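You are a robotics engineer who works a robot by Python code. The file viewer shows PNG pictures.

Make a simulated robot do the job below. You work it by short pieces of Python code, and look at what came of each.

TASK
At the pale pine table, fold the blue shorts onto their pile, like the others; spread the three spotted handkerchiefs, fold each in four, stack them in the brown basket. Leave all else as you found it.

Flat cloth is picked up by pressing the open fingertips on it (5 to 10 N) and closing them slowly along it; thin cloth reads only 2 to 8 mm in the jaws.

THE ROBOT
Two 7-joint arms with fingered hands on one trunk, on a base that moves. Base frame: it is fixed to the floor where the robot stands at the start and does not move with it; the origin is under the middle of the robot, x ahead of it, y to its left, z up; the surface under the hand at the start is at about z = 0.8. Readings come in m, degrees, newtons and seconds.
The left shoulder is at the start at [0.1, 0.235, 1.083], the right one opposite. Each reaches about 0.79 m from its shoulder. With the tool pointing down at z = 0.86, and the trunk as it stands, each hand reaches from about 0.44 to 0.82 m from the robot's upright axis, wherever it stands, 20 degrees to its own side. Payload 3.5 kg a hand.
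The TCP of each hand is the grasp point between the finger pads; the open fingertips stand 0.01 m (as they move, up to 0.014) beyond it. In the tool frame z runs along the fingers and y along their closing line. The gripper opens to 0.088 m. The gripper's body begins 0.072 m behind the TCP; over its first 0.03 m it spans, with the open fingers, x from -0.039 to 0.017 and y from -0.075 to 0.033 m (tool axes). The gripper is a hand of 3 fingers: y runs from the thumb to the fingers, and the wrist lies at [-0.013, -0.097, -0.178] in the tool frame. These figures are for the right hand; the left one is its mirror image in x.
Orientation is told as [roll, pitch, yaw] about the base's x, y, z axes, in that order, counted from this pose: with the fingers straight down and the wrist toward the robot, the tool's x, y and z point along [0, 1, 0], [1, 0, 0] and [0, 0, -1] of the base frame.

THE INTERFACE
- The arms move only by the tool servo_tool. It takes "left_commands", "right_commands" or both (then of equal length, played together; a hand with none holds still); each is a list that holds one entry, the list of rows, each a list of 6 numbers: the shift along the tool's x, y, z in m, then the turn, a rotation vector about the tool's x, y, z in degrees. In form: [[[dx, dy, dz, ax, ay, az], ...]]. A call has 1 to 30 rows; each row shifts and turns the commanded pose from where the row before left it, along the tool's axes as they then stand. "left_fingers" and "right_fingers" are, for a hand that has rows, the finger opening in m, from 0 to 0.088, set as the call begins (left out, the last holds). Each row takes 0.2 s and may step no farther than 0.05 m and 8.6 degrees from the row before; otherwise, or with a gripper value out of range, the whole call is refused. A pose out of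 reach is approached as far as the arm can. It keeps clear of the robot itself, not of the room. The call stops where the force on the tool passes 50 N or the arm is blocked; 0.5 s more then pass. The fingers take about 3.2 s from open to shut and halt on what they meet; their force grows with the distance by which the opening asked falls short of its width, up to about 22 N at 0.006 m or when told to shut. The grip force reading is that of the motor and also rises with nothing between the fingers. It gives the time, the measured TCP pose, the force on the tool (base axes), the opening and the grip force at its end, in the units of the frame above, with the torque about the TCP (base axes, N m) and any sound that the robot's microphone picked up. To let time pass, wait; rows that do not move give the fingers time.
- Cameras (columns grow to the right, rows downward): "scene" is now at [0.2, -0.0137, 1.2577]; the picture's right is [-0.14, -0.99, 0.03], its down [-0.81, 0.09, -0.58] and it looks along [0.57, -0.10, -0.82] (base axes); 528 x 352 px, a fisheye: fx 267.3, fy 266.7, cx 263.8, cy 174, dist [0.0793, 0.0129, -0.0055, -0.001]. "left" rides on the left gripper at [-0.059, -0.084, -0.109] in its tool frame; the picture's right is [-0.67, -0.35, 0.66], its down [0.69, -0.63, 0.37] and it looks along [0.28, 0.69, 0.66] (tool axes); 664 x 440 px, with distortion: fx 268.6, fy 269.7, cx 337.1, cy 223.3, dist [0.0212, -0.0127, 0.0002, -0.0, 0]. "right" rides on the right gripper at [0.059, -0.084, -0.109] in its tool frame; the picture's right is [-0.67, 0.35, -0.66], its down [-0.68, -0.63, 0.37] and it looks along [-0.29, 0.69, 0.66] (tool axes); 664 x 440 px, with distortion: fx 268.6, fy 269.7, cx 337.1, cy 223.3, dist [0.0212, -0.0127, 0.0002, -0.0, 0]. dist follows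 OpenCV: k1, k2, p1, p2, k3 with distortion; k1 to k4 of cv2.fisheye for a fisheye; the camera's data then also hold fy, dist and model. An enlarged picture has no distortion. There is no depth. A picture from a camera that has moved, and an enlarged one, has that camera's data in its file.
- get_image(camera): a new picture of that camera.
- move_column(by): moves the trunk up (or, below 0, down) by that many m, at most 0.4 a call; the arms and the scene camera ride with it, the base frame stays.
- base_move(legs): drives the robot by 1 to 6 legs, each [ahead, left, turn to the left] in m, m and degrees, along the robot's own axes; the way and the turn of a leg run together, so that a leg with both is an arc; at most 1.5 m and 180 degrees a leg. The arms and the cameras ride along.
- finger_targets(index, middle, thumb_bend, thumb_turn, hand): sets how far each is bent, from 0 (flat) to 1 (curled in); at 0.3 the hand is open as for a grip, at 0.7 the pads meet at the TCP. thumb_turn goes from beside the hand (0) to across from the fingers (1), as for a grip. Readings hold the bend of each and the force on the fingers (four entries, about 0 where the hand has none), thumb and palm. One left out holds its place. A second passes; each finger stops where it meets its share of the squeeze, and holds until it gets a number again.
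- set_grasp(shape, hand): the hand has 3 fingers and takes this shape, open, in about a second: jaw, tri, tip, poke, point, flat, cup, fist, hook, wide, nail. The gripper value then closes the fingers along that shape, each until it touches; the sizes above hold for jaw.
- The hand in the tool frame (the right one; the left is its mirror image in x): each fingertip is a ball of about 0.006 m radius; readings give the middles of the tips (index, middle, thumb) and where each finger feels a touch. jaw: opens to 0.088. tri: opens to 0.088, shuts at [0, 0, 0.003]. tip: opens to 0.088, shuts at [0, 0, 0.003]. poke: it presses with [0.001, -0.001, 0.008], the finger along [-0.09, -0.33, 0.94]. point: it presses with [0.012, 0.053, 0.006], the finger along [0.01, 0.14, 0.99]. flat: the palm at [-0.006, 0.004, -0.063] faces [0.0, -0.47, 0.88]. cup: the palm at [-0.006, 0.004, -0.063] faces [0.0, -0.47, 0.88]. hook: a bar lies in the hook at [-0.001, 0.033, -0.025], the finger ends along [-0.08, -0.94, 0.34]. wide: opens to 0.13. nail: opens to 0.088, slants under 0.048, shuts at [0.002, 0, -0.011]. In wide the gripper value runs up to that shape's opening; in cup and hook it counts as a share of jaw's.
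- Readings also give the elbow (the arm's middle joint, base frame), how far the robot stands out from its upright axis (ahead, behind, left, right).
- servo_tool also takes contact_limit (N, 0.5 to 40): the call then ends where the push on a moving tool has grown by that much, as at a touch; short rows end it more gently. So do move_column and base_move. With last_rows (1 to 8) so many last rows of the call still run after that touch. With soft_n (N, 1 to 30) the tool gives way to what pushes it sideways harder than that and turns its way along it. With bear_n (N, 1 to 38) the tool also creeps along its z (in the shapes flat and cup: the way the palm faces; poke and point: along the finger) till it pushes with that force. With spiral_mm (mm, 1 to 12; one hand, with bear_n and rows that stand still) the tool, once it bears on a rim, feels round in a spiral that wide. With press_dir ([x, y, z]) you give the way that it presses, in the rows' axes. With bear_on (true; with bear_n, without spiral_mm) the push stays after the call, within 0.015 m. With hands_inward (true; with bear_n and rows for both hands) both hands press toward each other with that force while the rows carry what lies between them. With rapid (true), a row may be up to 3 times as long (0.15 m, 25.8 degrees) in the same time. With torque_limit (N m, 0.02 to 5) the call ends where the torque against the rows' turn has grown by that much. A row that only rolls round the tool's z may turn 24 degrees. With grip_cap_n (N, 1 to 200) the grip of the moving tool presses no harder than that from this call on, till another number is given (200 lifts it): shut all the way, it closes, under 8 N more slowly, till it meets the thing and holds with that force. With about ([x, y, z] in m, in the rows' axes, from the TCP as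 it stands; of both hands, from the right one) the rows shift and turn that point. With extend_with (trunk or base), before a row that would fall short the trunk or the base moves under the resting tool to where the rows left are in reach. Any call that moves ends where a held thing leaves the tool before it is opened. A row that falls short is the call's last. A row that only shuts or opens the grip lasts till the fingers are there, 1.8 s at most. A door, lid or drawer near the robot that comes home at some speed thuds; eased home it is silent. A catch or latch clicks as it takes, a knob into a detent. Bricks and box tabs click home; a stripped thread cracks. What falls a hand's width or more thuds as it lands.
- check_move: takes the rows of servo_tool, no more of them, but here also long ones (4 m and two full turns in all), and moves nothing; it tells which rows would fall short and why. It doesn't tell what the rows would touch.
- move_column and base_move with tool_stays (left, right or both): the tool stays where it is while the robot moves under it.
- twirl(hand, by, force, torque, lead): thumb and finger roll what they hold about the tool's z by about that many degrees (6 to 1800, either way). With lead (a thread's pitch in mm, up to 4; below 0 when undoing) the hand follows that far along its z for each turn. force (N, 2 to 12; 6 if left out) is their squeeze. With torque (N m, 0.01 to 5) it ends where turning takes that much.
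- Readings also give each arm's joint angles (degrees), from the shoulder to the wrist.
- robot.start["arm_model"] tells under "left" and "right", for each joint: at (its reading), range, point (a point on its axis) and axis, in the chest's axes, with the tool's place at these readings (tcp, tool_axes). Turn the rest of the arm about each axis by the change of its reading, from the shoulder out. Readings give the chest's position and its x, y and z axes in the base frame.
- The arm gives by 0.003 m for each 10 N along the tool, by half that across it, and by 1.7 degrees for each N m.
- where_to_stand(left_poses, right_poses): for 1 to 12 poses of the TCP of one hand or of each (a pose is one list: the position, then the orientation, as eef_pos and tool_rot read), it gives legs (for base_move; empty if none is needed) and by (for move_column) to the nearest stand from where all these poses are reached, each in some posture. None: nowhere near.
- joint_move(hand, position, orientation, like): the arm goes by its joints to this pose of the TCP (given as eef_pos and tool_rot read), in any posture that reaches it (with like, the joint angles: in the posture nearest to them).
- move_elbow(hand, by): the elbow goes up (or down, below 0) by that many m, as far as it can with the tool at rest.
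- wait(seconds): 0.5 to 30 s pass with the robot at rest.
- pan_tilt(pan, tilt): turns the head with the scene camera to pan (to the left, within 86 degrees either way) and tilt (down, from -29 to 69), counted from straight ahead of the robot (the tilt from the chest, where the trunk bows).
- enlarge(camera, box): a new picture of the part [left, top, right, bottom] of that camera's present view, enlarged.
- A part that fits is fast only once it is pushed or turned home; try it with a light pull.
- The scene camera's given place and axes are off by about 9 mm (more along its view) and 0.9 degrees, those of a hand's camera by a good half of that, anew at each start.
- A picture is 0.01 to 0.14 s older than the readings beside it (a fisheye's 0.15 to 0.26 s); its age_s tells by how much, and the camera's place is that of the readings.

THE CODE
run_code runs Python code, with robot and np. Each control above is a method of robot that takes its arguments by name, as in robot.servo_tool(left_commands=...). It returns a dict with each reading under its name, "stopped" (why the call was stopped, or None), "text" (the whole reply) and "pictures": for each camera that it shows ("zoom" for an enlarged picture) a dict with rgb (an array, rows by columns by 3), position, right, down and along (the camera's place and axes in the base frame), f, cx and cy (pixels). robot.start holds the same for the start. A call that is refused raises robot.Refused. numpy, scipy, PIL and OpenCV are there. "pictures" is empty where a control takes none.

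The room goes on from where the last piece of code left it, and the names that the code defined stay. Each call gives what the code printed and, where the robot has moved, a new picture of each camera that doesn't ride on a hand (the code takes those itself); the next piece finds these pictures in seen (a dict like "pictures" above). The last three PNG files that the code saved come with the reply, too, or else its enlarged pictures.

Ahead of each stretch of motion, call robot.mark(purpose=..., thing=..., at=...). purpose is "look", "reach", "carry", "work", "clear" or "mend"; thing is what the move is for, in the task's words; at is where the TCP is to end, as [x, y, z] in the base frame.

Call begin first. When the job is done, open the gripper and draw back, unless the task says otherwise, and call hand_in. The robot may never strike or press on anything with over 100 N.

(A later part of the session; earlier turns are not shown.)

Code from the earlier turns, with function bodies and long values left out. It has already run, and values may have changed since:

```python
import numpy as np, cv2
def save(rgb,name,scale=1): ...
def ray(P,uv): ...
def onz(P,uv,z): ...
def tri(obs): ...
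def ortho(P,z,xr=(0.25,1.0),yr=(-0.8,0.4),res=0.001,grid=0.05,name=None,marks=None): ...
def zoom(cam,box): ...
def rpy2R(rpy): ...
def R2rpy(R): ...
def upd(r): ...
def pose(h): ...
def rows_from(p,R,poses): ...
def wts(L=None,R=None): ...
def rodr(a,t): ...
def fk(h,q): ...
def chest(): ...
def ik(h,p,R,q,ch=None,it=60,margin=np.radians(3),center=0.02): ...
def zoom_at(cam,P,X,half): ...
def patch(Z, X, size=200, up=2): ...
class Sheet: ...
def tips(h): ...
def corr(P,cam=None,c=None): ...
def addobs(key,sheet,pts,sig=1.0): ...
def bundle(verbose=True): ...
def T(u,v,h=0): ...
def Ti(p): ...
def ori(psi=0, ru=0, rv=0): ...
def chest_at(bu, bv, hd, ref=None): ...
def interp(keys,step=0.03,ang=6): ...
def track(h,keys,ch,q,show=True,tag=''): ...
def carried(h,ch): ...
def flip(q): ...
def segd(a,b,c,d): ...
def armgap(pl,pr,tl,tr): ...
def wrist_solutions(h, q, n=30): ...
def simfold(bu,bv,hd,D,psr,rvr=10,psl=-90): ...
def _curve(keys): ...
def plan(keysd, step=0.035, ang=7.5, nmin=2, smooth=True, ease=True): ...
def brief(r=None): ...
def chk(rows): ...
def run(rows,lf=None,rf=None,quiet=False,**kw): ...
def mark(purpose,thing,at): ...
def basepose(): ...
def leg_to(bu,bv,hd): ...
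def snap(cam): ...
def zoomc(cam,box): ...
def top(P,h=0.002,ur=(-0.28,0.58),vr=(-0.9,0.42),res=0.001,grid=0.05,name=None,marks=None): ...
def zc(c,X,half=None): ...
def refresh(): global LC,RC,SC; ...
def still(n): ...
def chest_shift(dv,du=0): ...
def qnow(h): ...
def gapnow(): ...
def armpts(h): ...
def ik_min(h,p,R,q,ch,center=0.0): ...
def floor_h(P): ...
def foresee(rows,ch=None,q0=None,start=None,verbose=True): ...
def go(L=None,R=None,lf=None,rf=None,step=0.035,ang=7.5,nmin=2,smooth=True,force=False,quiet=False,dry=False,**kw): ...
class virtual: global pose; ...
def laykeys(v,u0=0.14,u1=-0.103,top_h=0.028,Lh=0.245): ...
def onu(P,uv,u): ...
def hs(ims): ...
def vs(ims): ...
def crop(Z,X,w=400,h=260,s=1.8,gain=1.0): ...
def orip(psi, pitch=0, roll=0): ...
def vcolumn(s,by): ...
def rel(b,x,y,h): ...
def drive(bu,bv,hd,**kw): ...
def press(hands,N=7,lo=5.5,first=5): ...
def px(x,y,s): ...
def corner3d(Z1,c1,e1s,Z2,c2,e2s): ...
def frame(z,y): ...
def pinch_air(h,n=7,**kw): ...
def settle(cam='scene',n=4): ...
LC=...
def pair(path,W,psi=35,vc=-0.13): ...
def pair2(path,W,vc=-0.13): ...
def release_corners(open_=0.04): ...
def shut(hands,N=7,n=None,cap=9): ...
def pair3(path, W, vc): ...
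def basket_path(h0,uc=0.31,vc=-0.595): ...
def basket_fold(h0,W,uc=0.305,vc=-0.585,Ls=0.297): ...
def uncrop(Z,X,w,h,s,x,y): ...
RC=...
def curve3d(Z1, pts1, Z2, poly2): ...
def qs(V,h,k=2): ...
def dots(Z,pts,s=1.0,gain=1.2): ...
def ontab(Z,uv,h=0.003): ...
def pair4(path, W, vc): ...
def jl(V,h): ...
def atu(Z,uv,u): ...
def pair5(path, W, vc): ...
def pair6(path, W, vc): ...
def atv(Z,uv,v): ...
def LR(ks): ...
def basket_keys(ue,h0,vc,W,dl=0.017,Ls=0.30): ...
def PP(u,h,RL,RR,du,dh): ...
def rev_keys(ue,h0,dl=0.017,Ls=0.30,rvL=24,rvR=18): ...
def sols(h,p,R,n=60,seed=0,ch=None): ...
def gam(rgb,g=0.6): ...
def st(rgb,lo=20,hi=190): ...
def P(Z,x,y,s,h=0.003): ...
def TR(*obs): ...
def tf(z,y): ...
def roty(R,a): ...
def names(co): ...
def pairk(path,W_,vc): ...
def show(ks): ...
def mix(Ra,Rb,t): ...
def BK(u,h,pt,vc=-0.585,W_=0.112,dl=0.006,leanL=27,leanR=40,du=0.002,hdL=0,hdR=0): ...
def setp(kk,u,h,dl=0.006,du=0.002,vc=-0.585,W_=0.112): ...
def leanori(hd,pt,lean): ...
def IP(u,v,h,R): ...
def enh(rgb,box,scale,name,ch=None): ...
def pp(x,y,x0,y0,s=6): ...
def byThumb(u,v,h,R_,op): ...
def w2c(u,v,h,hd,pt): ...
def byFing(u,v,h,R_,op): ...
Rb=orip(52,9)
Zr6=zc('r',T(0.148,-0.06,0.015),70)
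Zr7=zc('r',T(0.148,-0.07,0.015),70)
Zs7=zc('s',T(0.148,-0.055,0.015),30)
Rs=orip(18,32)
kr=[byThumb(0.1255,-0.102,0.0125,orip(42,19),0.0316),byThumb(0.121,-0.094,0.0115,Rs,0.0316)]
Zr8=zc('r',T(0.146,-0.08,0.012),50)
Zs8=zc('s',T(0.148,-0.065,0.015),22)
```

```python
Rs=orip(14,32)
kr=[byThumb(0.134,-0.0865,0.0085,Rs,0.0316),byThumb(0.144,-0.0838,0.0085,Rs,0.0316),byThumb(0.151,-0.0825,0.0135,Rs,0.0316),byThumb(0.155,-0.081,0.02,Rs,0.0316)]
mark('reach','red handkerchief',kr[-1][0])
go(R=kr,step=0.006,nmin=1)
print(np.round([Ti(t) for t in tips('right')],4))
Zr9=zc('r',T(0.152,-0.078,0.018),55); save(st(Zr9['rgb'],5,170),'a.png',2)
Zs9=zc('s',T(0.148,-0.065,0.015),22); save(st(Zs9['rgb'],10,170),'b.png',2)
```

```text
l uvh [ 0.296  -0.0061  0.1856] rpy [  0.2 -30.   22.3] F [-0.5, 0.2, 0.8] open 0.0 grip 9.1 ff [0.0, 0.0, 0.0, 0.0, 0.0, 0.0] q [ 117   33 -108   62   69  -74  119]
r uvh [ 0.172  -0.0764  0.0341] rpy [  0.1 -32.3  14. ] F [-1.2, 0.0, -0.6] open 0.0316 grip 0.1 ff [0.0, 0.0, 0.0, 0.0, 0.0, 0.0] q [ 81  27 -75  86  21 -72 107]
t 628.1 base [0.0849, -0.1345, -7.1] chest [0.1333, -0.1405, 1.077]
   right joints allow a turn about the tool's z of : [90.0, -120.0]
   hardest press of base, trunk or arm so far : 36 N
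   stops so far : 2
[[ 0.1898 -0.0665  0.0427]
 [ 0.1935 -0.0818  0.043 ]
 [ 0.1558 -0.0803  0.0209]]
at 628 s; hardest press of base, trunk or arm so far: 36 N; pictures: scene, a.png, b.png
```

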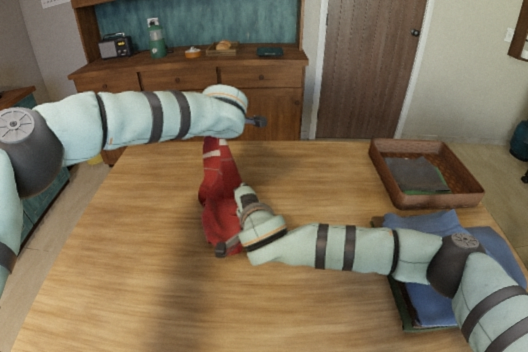

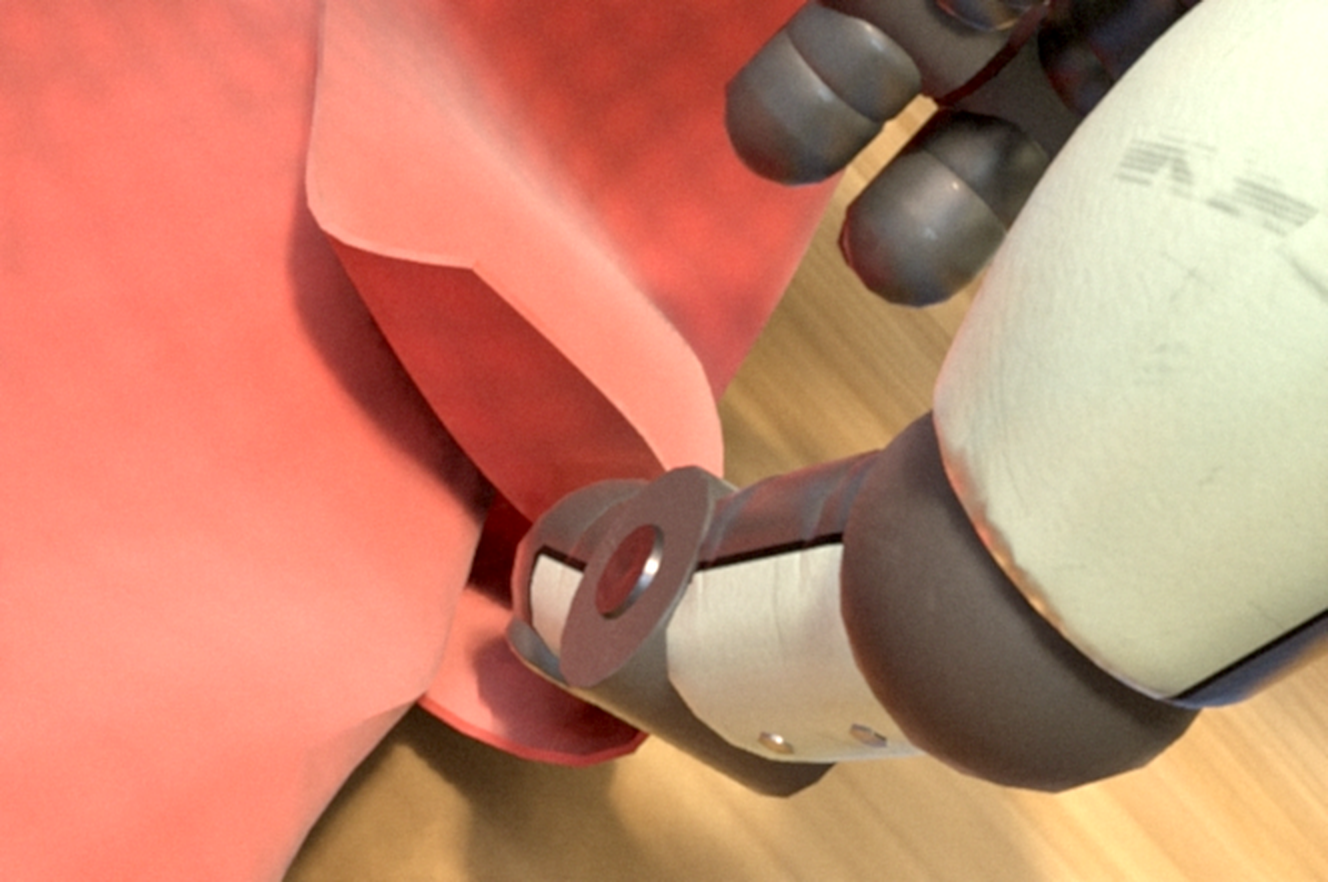

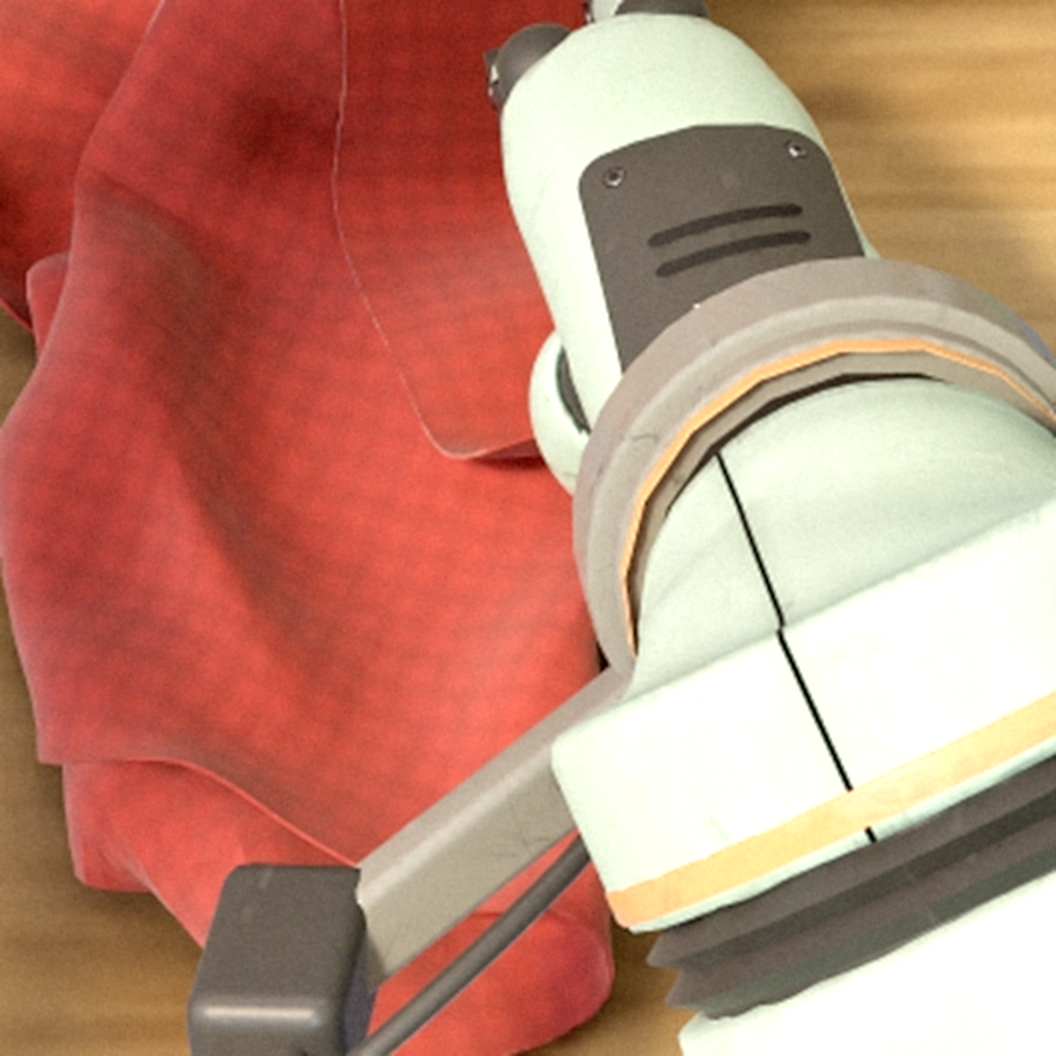

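```python
sP=[px(x,y,2) for x,y in [(340,240),(375,325),(410,395),(432,440),(445,455),(470,458),(500,450),(535,440)]]
rP=[px(x,y,2) for x,y in [(320,60),(308,170),(320,228),(380,252),(477,263),(540,335),(600,398),(660,470)]]
for q_,o in zip(rP,curve3d(Zr9,rP,Zs9,sP)): print(q_,o)
Zs10=zc('s',T(0.156,-0.063,0.022),20); save(st(Zs10['rgb'][130:400,130:400],10,130),'b.png',4)
```

```text
[159.75  29.75] (array([ 0.1813, -0.0382,  0.02  ]), 0.3)
[153.75  84.75] (array([ 0.1676, -0.0449,  0.0194]), 0.3)
[159.75 113.75] (array([ 0.1588, -0.049 ,  0.0212]), 0.3)
[189.75 125.75] (array([ 0.1515, -0.053 ,  0.0264]), 0.2)
[238.25 131.25] (array([ 0.1447, -0.0575,  0.0334]), 0.6)
[269.75 167.25] (array([ 0.1492, -0.0633,  0.0315]), 0.4)
[299.75 198.75] (array([ 0.148 , -0.0685,  0.0321]), 8.4)
[329.75 234.75] (array([ 0.1437, -0.0735,  0.0336]), 25.4)
at 628 s; hardest press of base, trunk or arm so far: 36 N; pictures: b.png
```

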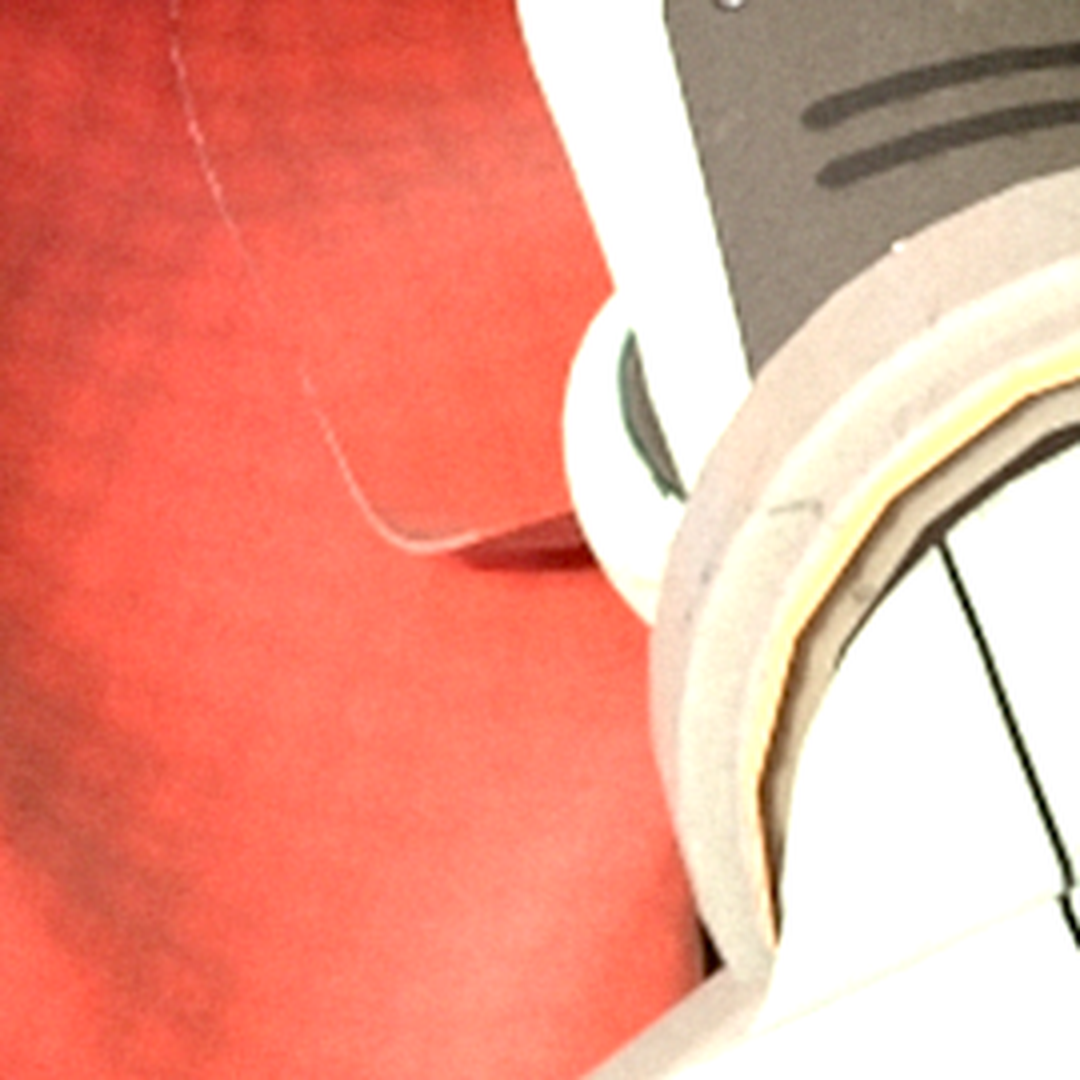

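```python
tgt=(T(0.1645,-0.069,0.0255),orip(14,27))
mark('reach','red handkerchief',tgt[0])
go(R=[tgt],rf=0.0,nmin=6,grip_cap_n=9,quiet=True)
pinch_air('right',3,grip_cap_n=9)
t_=tips('left'); print('left',np.linalg.norm(t_[:2]-t_[2],axis=1))
Zr9=zc('r',T(0.16,-0.068,0.022),55); save(st(Zr9['rgb'],5,170),'a.png',2)
Zs9=zc('s',T(0.148,-0.065,0.015),26); save(st(Zs9['rgb'],10,170),'b.png',2)
```

```text
right grip 9.0 gap 0.0087 dist [0.0094 0.0124] [[0.0043, 0.0007, 0.0032], [-0.0078, 0.0011, 0.0055], [0.0003, -0.0078, 0.0026]] None
left [0.0074 0.0086]
at 631 s; hardest press of base, trunk or arm so far: 36 N; pictures: scene, a.png, b.png
```

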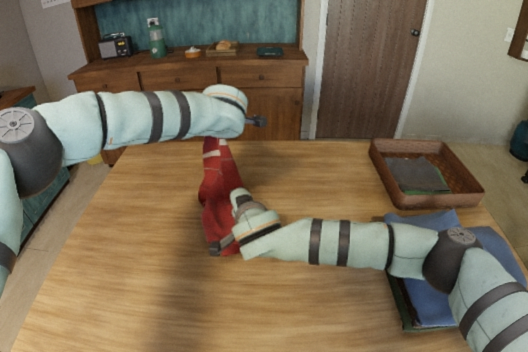

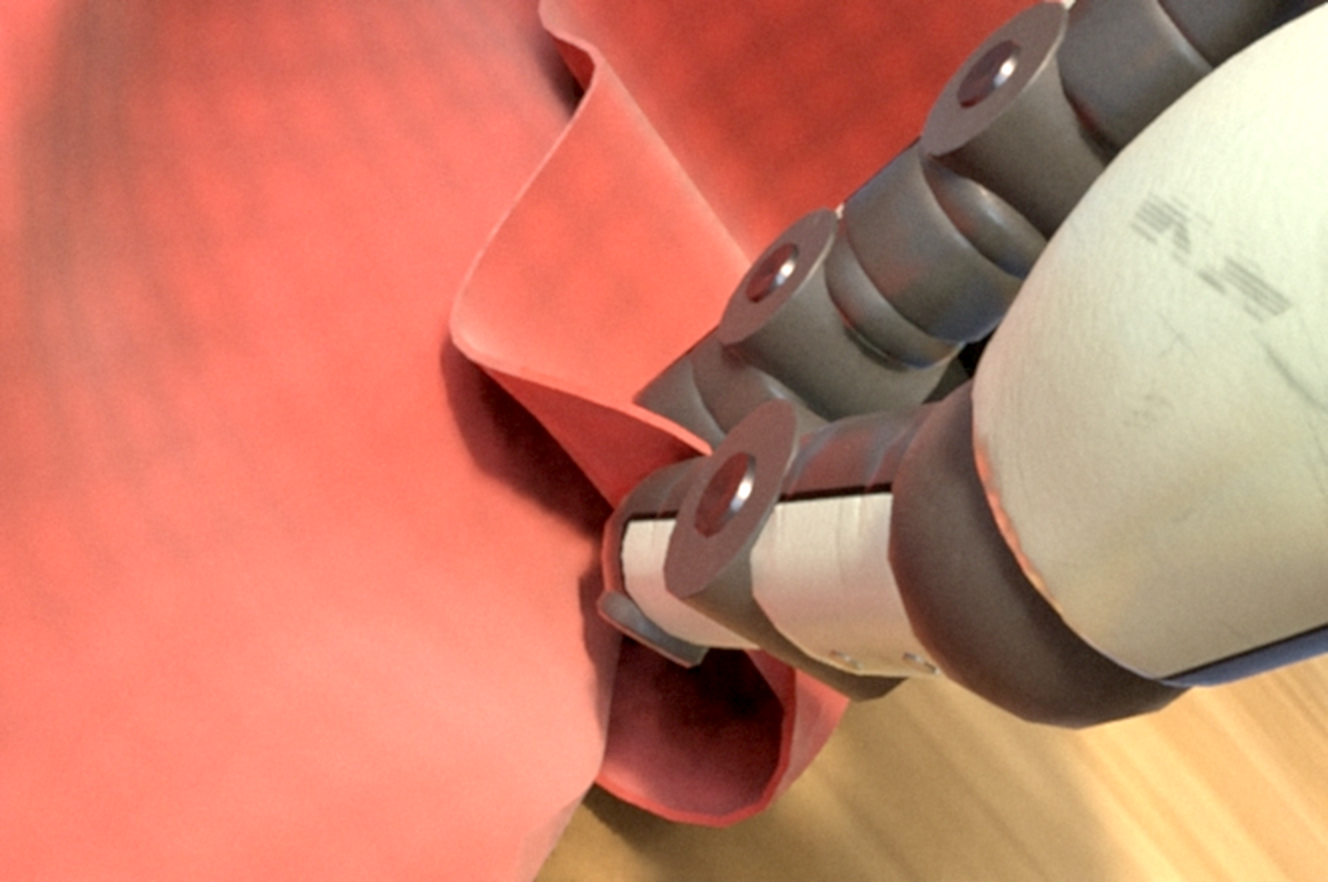

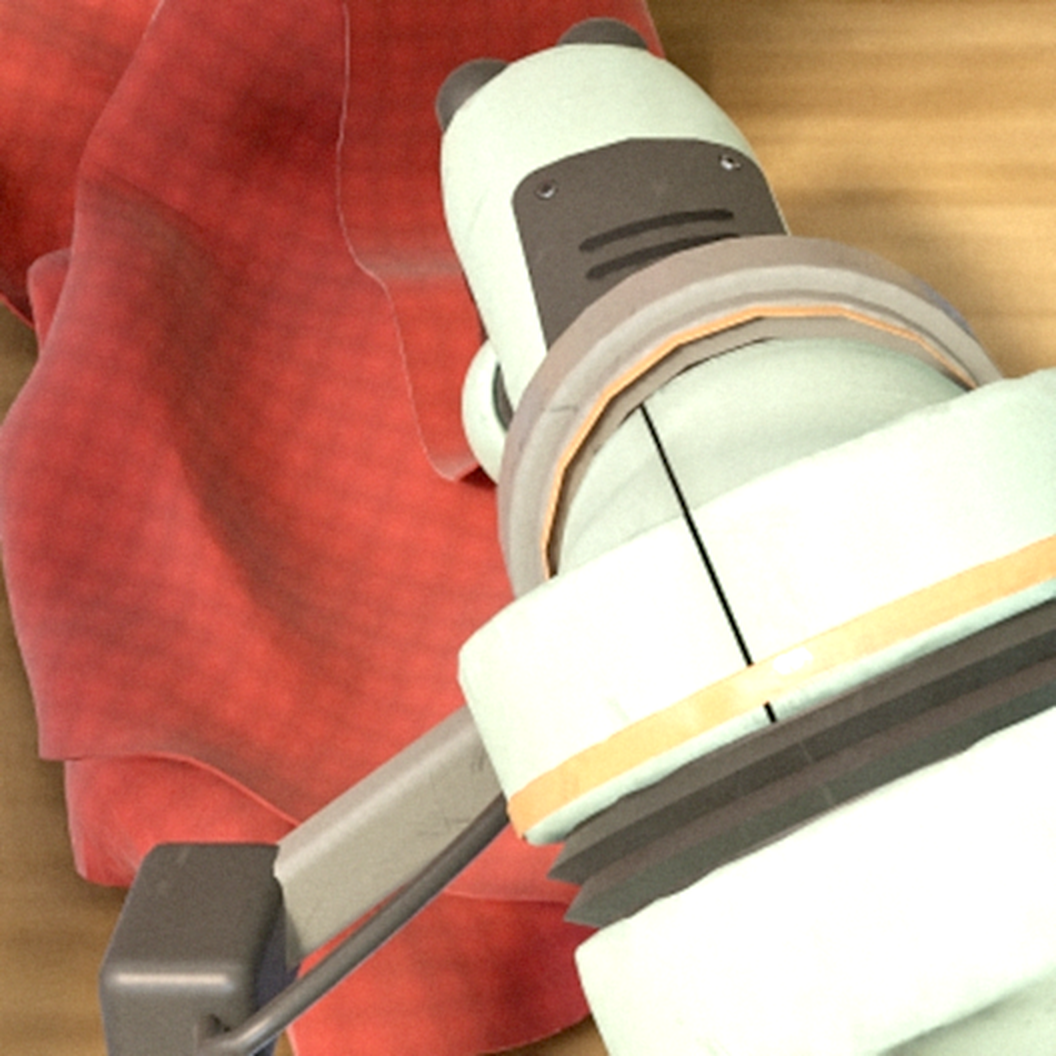

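```python
LP=[(0.288,0.0,0.215,2,31),(0.262,0.0,0.27,-16,34),(0.24,-0.005,0.335,-29,39),(0.235,-0.007,0.37,-35,42)]
RP=[(0.168,-0.125,0.072,22,28),(0.195,-0.20,0.185,30,32),(0.225,-0.24,0.305,35,38),(0.235,-0.253,0.37,35,42)]
kl=[(T(*k[:3]),orip(*k[3:])) for k in LP]; kr=[(T(*k[:3]),orip(*k[3:])) for k in RP]
print([round(float(np.linalg.norm(a[0]-b[0])),3) for a,b in zip(kl,kr)])
go(L=kl,R=kr,dry=True,step=0.025)
```

```text
[0.225, 0.227, 0.237, 0.246]
foresee {'left': {'arm': 0.292, 'cam': 0.239, 'err': np.float64(0.0), 'q': [143, 59, -131, 79, 58, 9, 72], 'elb': [-0.18, 0.22, 0.48]}, 'right': {'arm': 0.121, 'cam': 0.086, 'err': np.float64(0.0), 'q': [119, 66, -90, 80, 105, -17, 16], 'elb': [-0.15, -0.53, 0.41]}} gap 0.089
22 rows: every row is in reach
at 631 s; hardest press of base, trunk or arm so far: 36 N; pictures: scene
```

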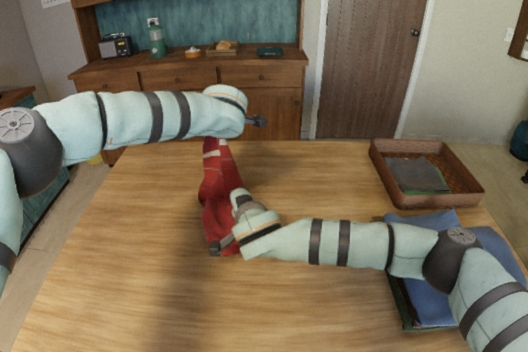

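```python
mark('work','red handkerchief',kr[-1][0])
go(L=kl,R=kr,step=0.025)
for h_ in ('left','right'):
    t_=tips(h_); print(h_,np.linalg.norm(t_[:2]-t_[2],axis=1))
refresh()
Zs=zc('s',T(0.235,-0.13,0.2),95); save(st(Zs['rgb'],5,190),'a.png',2)
save(st(LC['rgb'],5,200),'b.png',1.5); save(st(RC['rgb'],5,200),'c.png',1.5)
```

```text
l uvh [ 0.2347 -0.0077  0.3697] rpy [ -0.1 -42.2 -35.2] F [-0.8, 2.0, 1.4] open 0.0 grip 8.8 ff [0.0, 0.0, 0.0, 0.1, 0.1, 0.0] q [ 143   60 -130   80   57    9   72]
r uvh [ 0.2348 -0.2527  0.3702] rpy [ -0.3 -41.9  35. ] F [0.3, 0.6, 0.0] open 0.0 grip 8.8 ff [0.0, 0.0, 0.0, 0.0, 0.0, 0.1] q [120  66 -91  81 102 -18  20]
t 636.1 base [0.0849, -0.1345, -7.1] chest [0.1329, -0.1407, 1.0769]
   left joints allow a turn about the tool's z of : [60.0, -140.0]
   right joints allow a turn about the tool's z of : [0.0, 0.0]
   hardest press of base, trunk or arm so far : 36 N
   stops so far : 2
left [0.0104 0.0079]
right [0.0085 0.0113]
at 637 s; hardest press of base, trunk or arm so far: 36 N; pictures: scene, a.png, b.png, c.png
```

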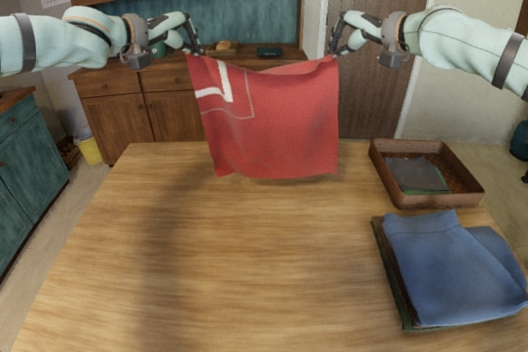

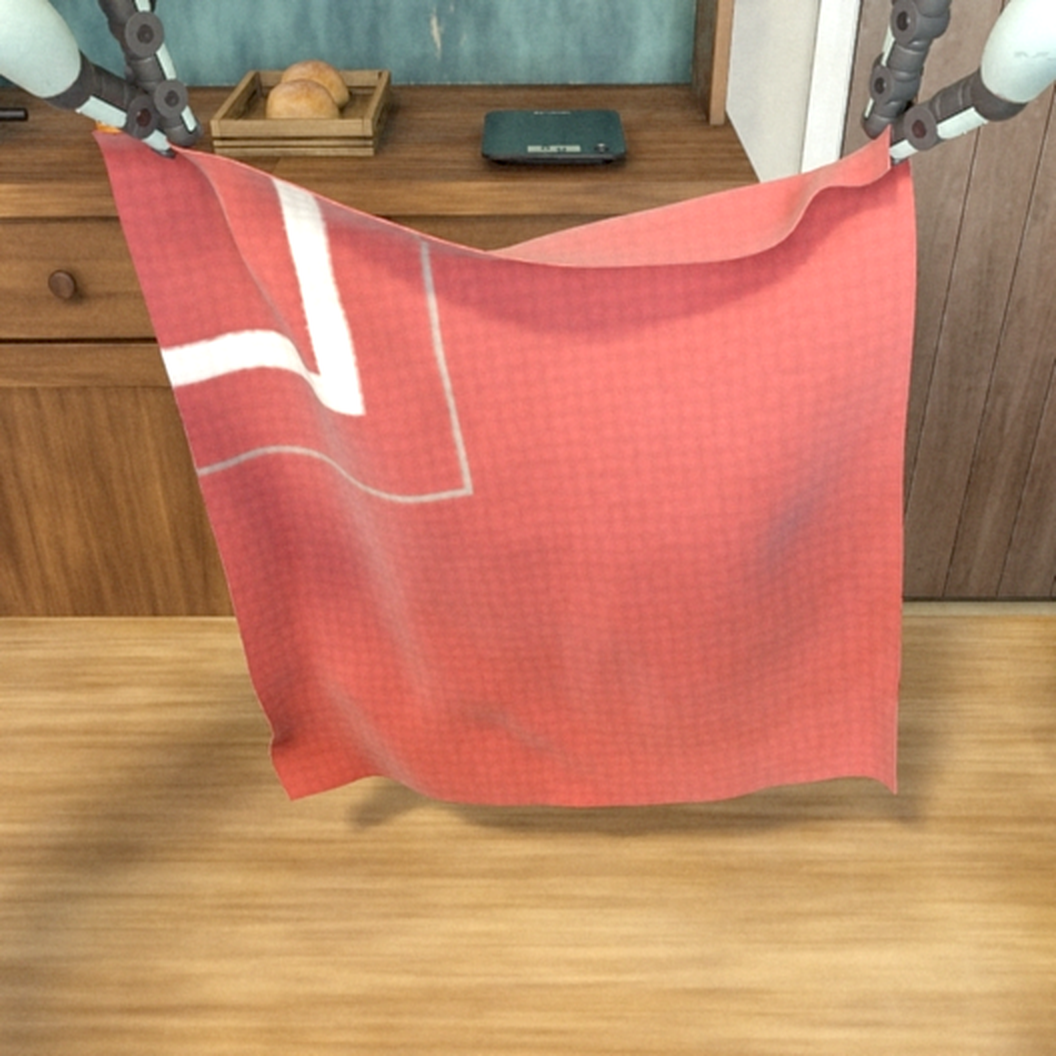

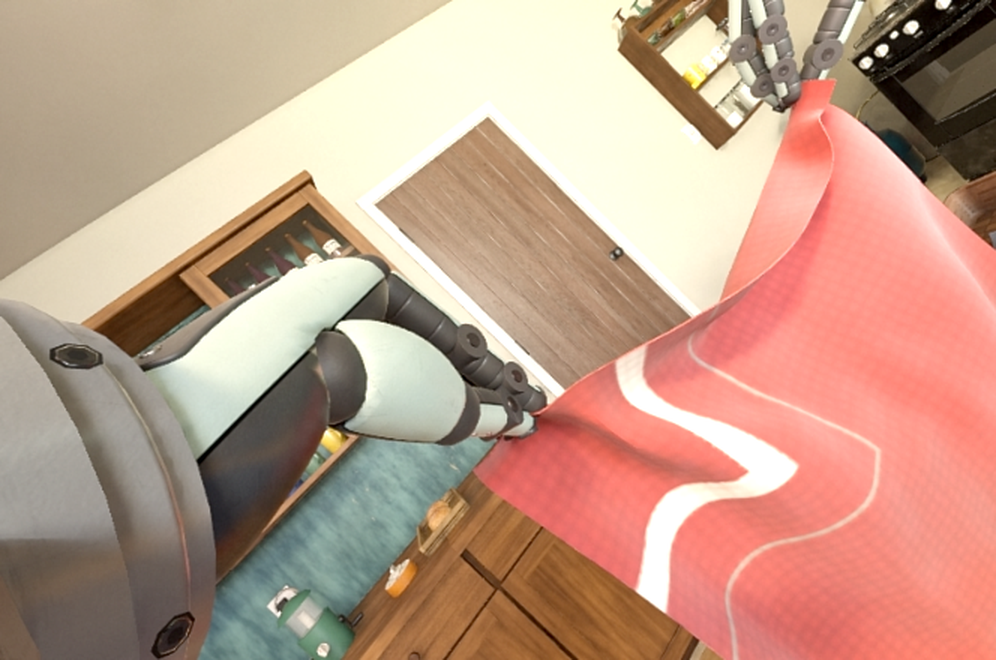

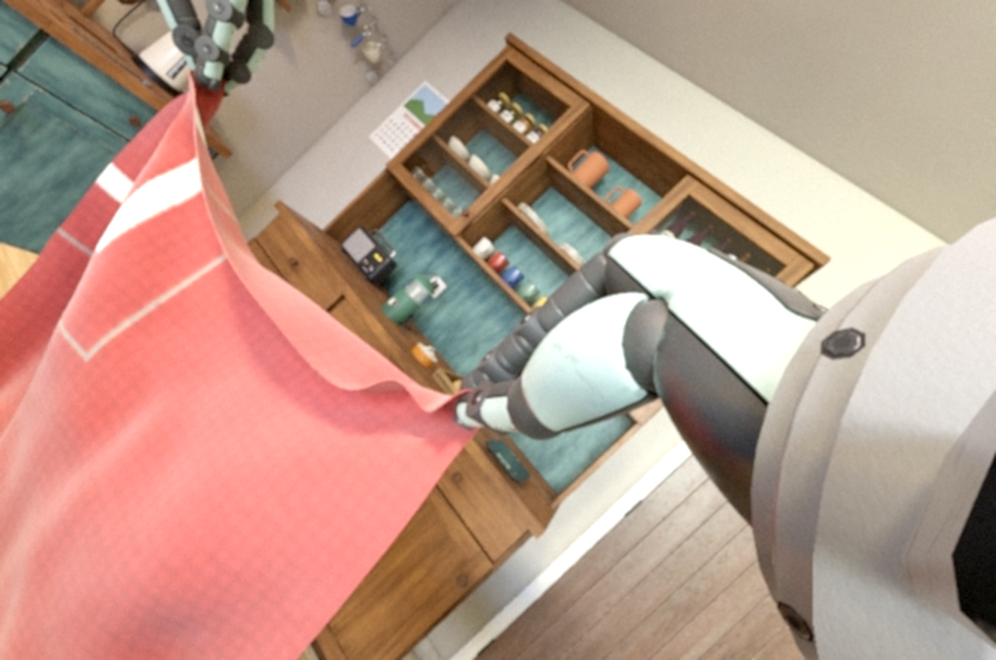

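```python
PATH=[(0.25,0.315,35,42),(0.225,0.27,35,34),(0.135,0.195,35,25),(0.035,0.108,36,18),(-0.035,0.05,37,15)]
Ws=[0.254,0.258,0.259,0.259,0.259]; duL=[0,-0.003,-0.008,-0.014,-0.017]; dhL=[0.012,0.014,0.012,0.008,0.003]
kl=[(T(k[0]+d,-0.134+w/2,k[1]+e),orip(-k[2],k[3])) for k,w,d,e in zip(PATH,Ws,duL,dhL)]
kr=[(T(k[0],-0.134-w/2,k[1]),orip(k[2],k[3])) for k,w in zip(PATH,Ws)]
mark('work','red handkerchief',kr[-1][0])
go(L=kl,R=kr,step=0.025)
for h_ in ('left','right'):
    t_=tips(h_); print(h_,np.linalg.norm(t_[:2]-t_[2],axis=1))
refresh()
save(st(LC['rgb'],5,200),'b.png',1.5); save(st(RC['rgb'],5,200),'c.png',1.5)
save(st(SC['rgb'],5,200),'a.png',2)
```

```text
l uvh [-0.0527 -0.0049  0.0526] rpy [  0.  -15.  -36.8] F [2.8, -2.6, 0.9] open 0.0 grip 9.3 ff [0.1, 0.0, 0.0, 0.0, 0.0, 0.1] q [  97   79 -104  144   26  -52  103]
r uvh [-0.0354 -0.2632  0.0512] rpy [  0.1 -15.   37. ] F [0.3, 1.2, 0.6] open 0.0 grip 9.2 ff [0.0, 0.0, 0.0, 0.1, 0.0, 0.1] q [ 84  81 -89 140  32 -48  90]
t 642.8 base [0.0849, -0.1345, -7.1] chest [0.1313, -0.1404, 1.078]
   left joints allow a turn about the tool's z of : [300.0, 0.0]
   right joints allow a turn about the tool's z of : [60.0, -300.0]
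   hardest press of base, trunk or arm so far : 36 N
   stops so far : 2
left [0.0104 0.0089]
right [0.0079 0.0115]
at 643 s; hardest press of base, trunk or arm so far: 36 N; pictures: scene, b.png, c.png, a.png
```

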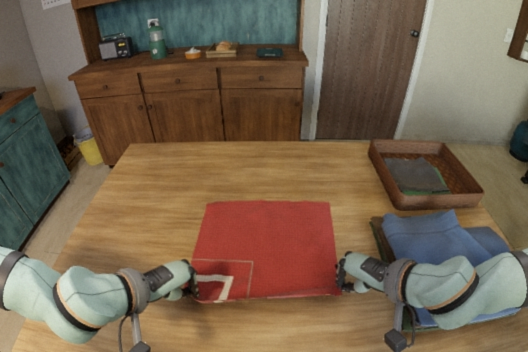

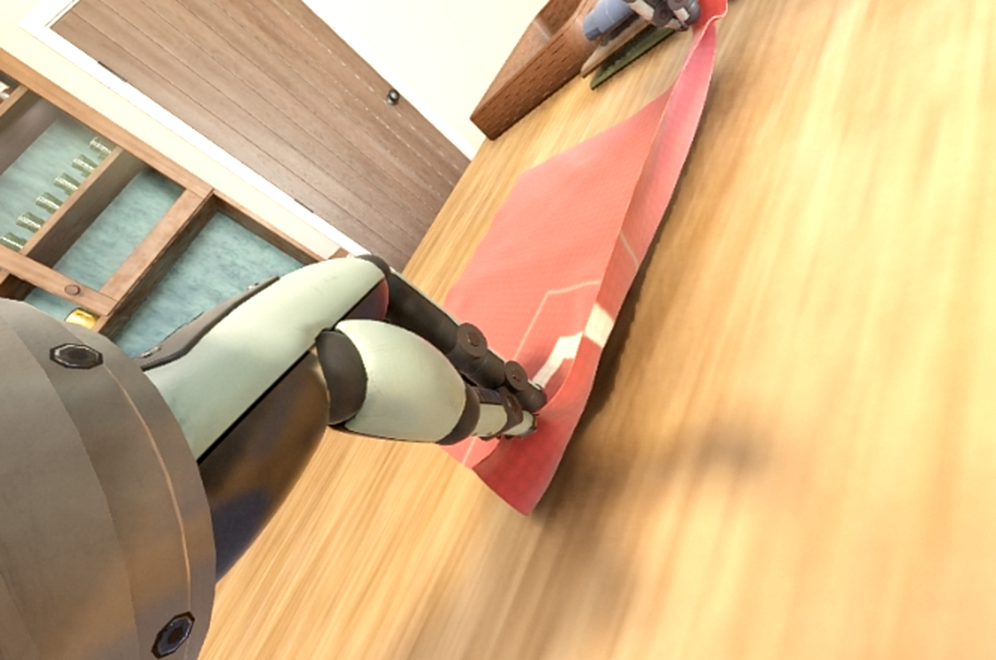

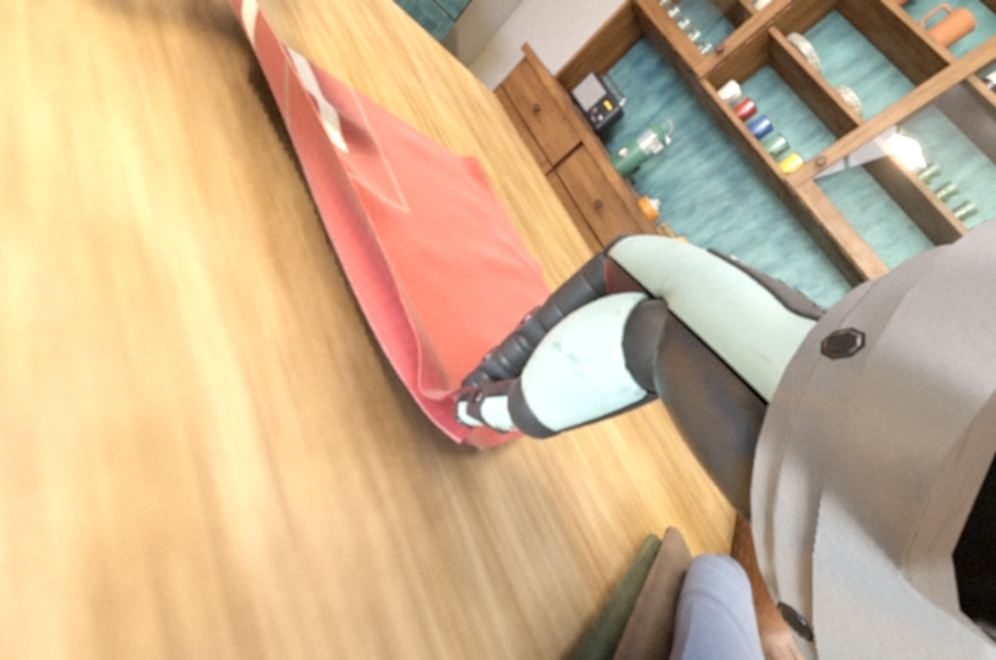

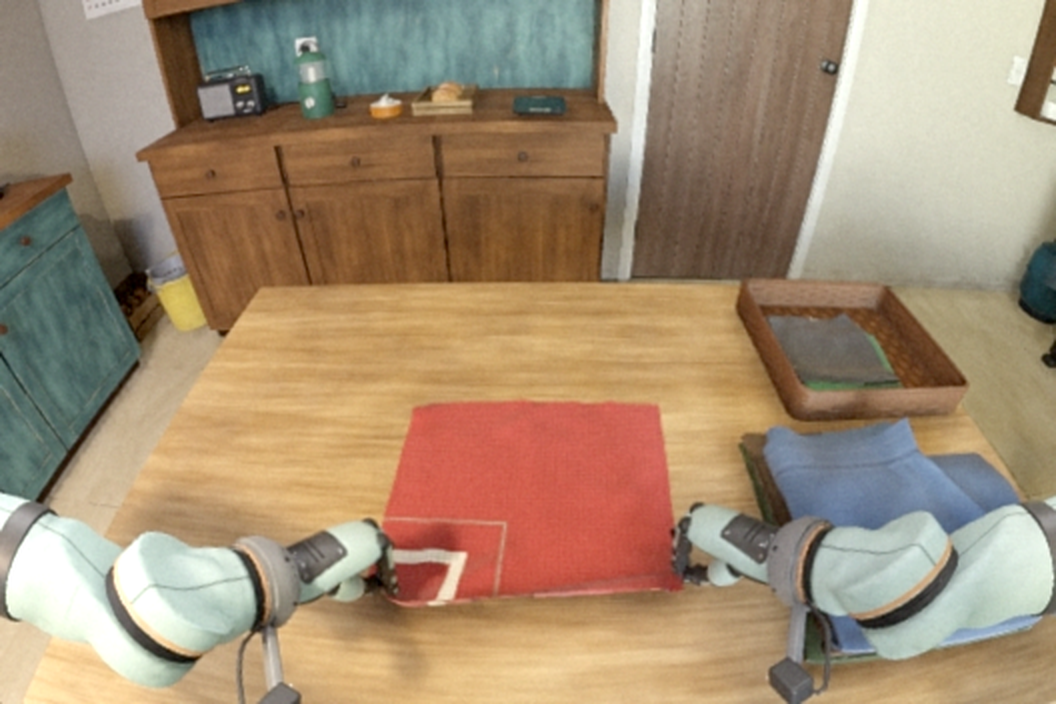

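```python
Zs=zc('s',T(0.09,-0.13,0.0),105)
top(Zs,h=0.002,ur=(-0.16,0.32),vr=(-0.37,0.12),res=0.0006,name='a.png')
Zl=zc('l',T(-0.05,-0.01,0.03),90); save(st(Zl['rgb'],10,220),'b.png',1.5)
Zr=zc('r',T(-0.035,-0.25,0.03),90); save(st(Zr['rgb'],10,220),'c.png',1.5)
kl=[(T(-0.068,-0.003,0.034),orip(-42,14)),(T(-0.078,-0.003,0.019),orip(-46,13))]
kr=[(T(-0.05,-0.264,0.034),orip(39,15)),(T(-0.06,-0.264,0.02),orip(41,14))]
go(L=kl,R=kr,dry=True,step=0.012)
```

```text
foresee {'left': {'arm': 0.171, 'cam': 0.106, 'err': np.float64(0.003), 'q': [123, 64, -144, 140, -10, -45, 137], 'elb': [-0.16, 0.27, 0.4]}, 'right': {'arm': 0.109, 'cam': 0.105, 'err': np.float64(0.0), 'q': [78, 80, -91, 140, 25, -45, 89], 'elb': [-0.22, -0.62, 0.29]}} gap 0.218
4 rows: every row is in reach
at 643 s; hardest press of base, trunk or arm so far: 36 N; pictures: scene, a.png, b.png, c.png
```

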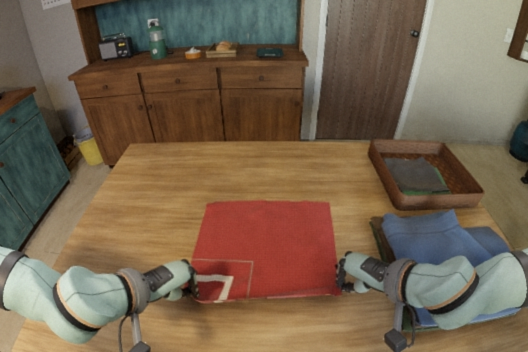

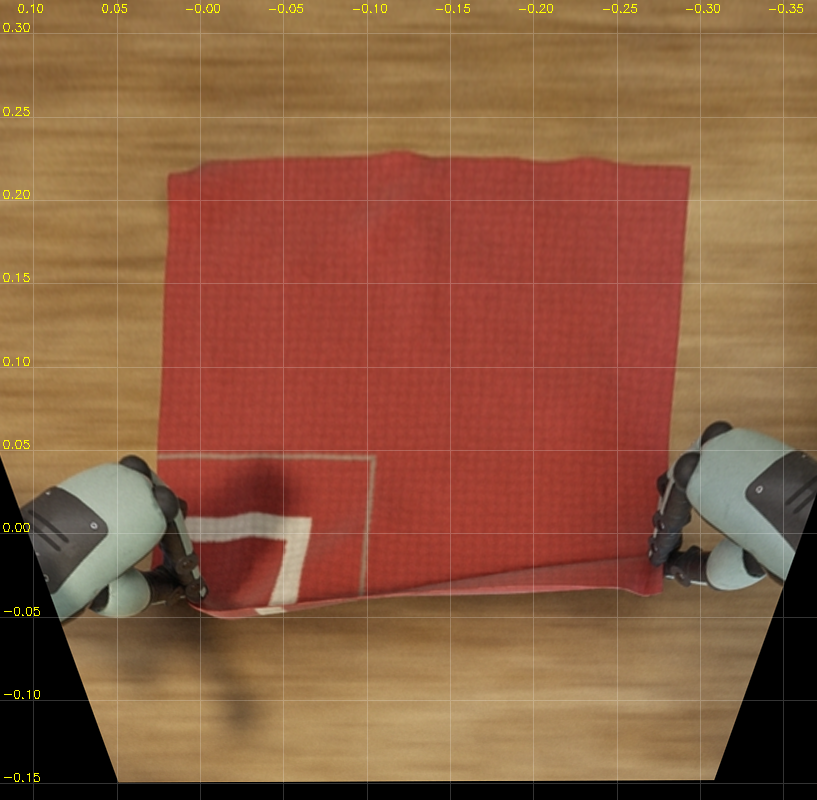

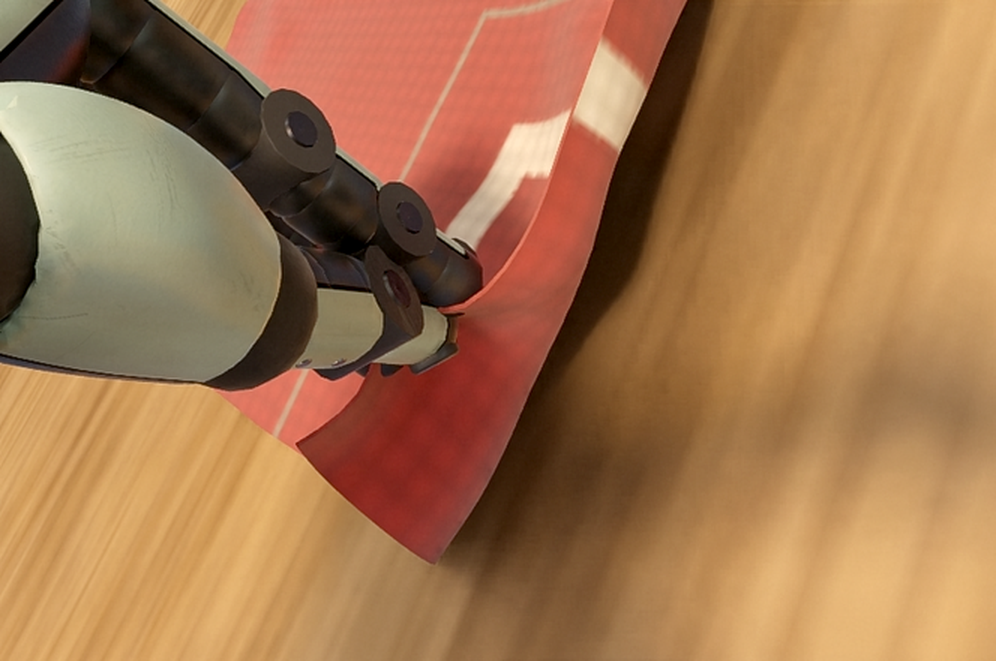

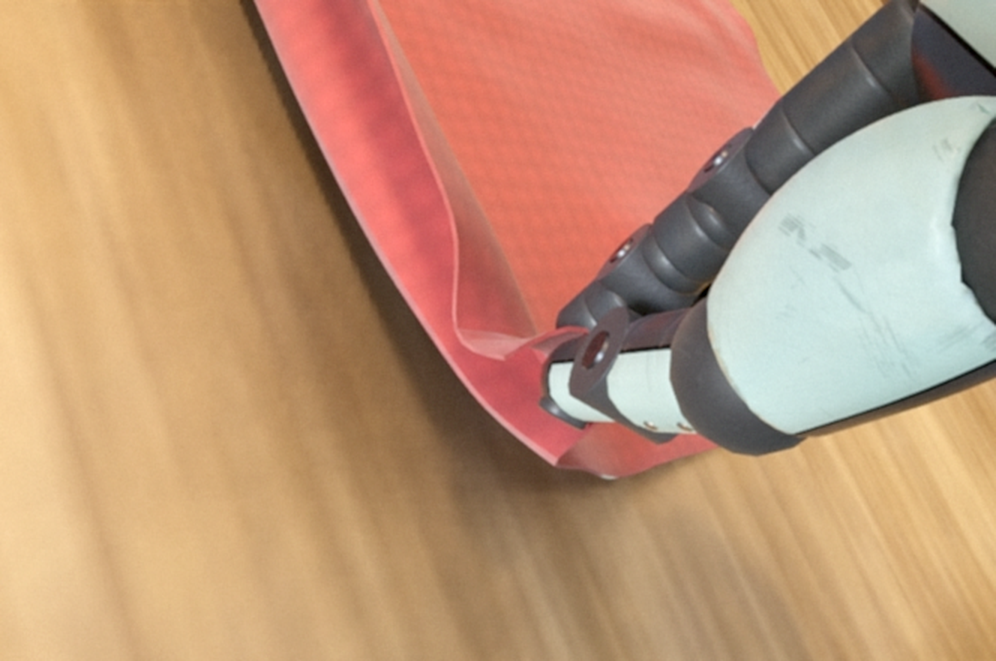

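```python
kl=[(T(-0.073,-0.003,0.035),orip(-43,14)),(T(-0.087,-0.002,0.0185),orip(-48,13))]
kr=[(T(-0.056,-0.264,0.035),orip(39,15)),(T(-0.070,-0.264,0.0195),orip(42,14))]
mark('work','red handkerchief',kr[-1][0])
go(L=kl,R=kr,step=0.012,quiet=True)
kl=[(T(-0.090,0.001,0.0185),orip(-49,12))]; kr=[(T(-0.074,-0.267,0.0195),orip(43,12))]
mark('clear','red handkerchief',kr[-1][0])
go(L=kl,R=kr,lf=0.034,rf=0.034,nmin=5)
Zs=zc('s',T(0.07,-0.13,0.0),115)
top(Zs,h=0.002,ur=(-0.16,0.32),vr=(-0.37,0.12),res=0.0006,name='a.png')
Zl=zc('l',T(-0.08,-0.01,0.01),90); save(st(Zl['rgb'],10,220),'b.png',1.5)
Zr=zc('r',T(-0.07,-0.25,0.01),90); save(st(Zr['rgb'],10,220),'c.png',1.5)
```

```text
l uvh [-0.0903  0.0016  0.0182] rpy [  0.3 -11.9 -48.8] F [0.7, 0.0, 2.1] open 0.0335 grip 0.1 ff [0.0, 0.1, 0.0, 0.0, 0.0, 0.0] q [  95   81 -110  144   16  -39   92]
r uvh [-0.0742 -0.2668  0.0194] rpy [ -0.5 -12.3  43. ] F [0.7, 0.8, 1.0] open 0.0342 grip 0.0 ff [0.0, 0.0, 0.1, 0.0, 0.0, 0.1] q [ 79  82 -92 143  27 -46  86]
t 645.7 base [0.0849, -0.1345, -7.1] chest [0.1314, -0.1404, 1.0772]
   left joints allow a turn about the tool's z of : [230.0, 0.0]
   right joints allow a turn about the tool's z of : [0.0, -290.0]
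   hardest press of base, trunk or arm so far : 36 N
   stops so far : 2
at 646 s; hardest press of base, trunk or arm so far: 36 N; pictures: scene, a.png, b.png, c.png
```

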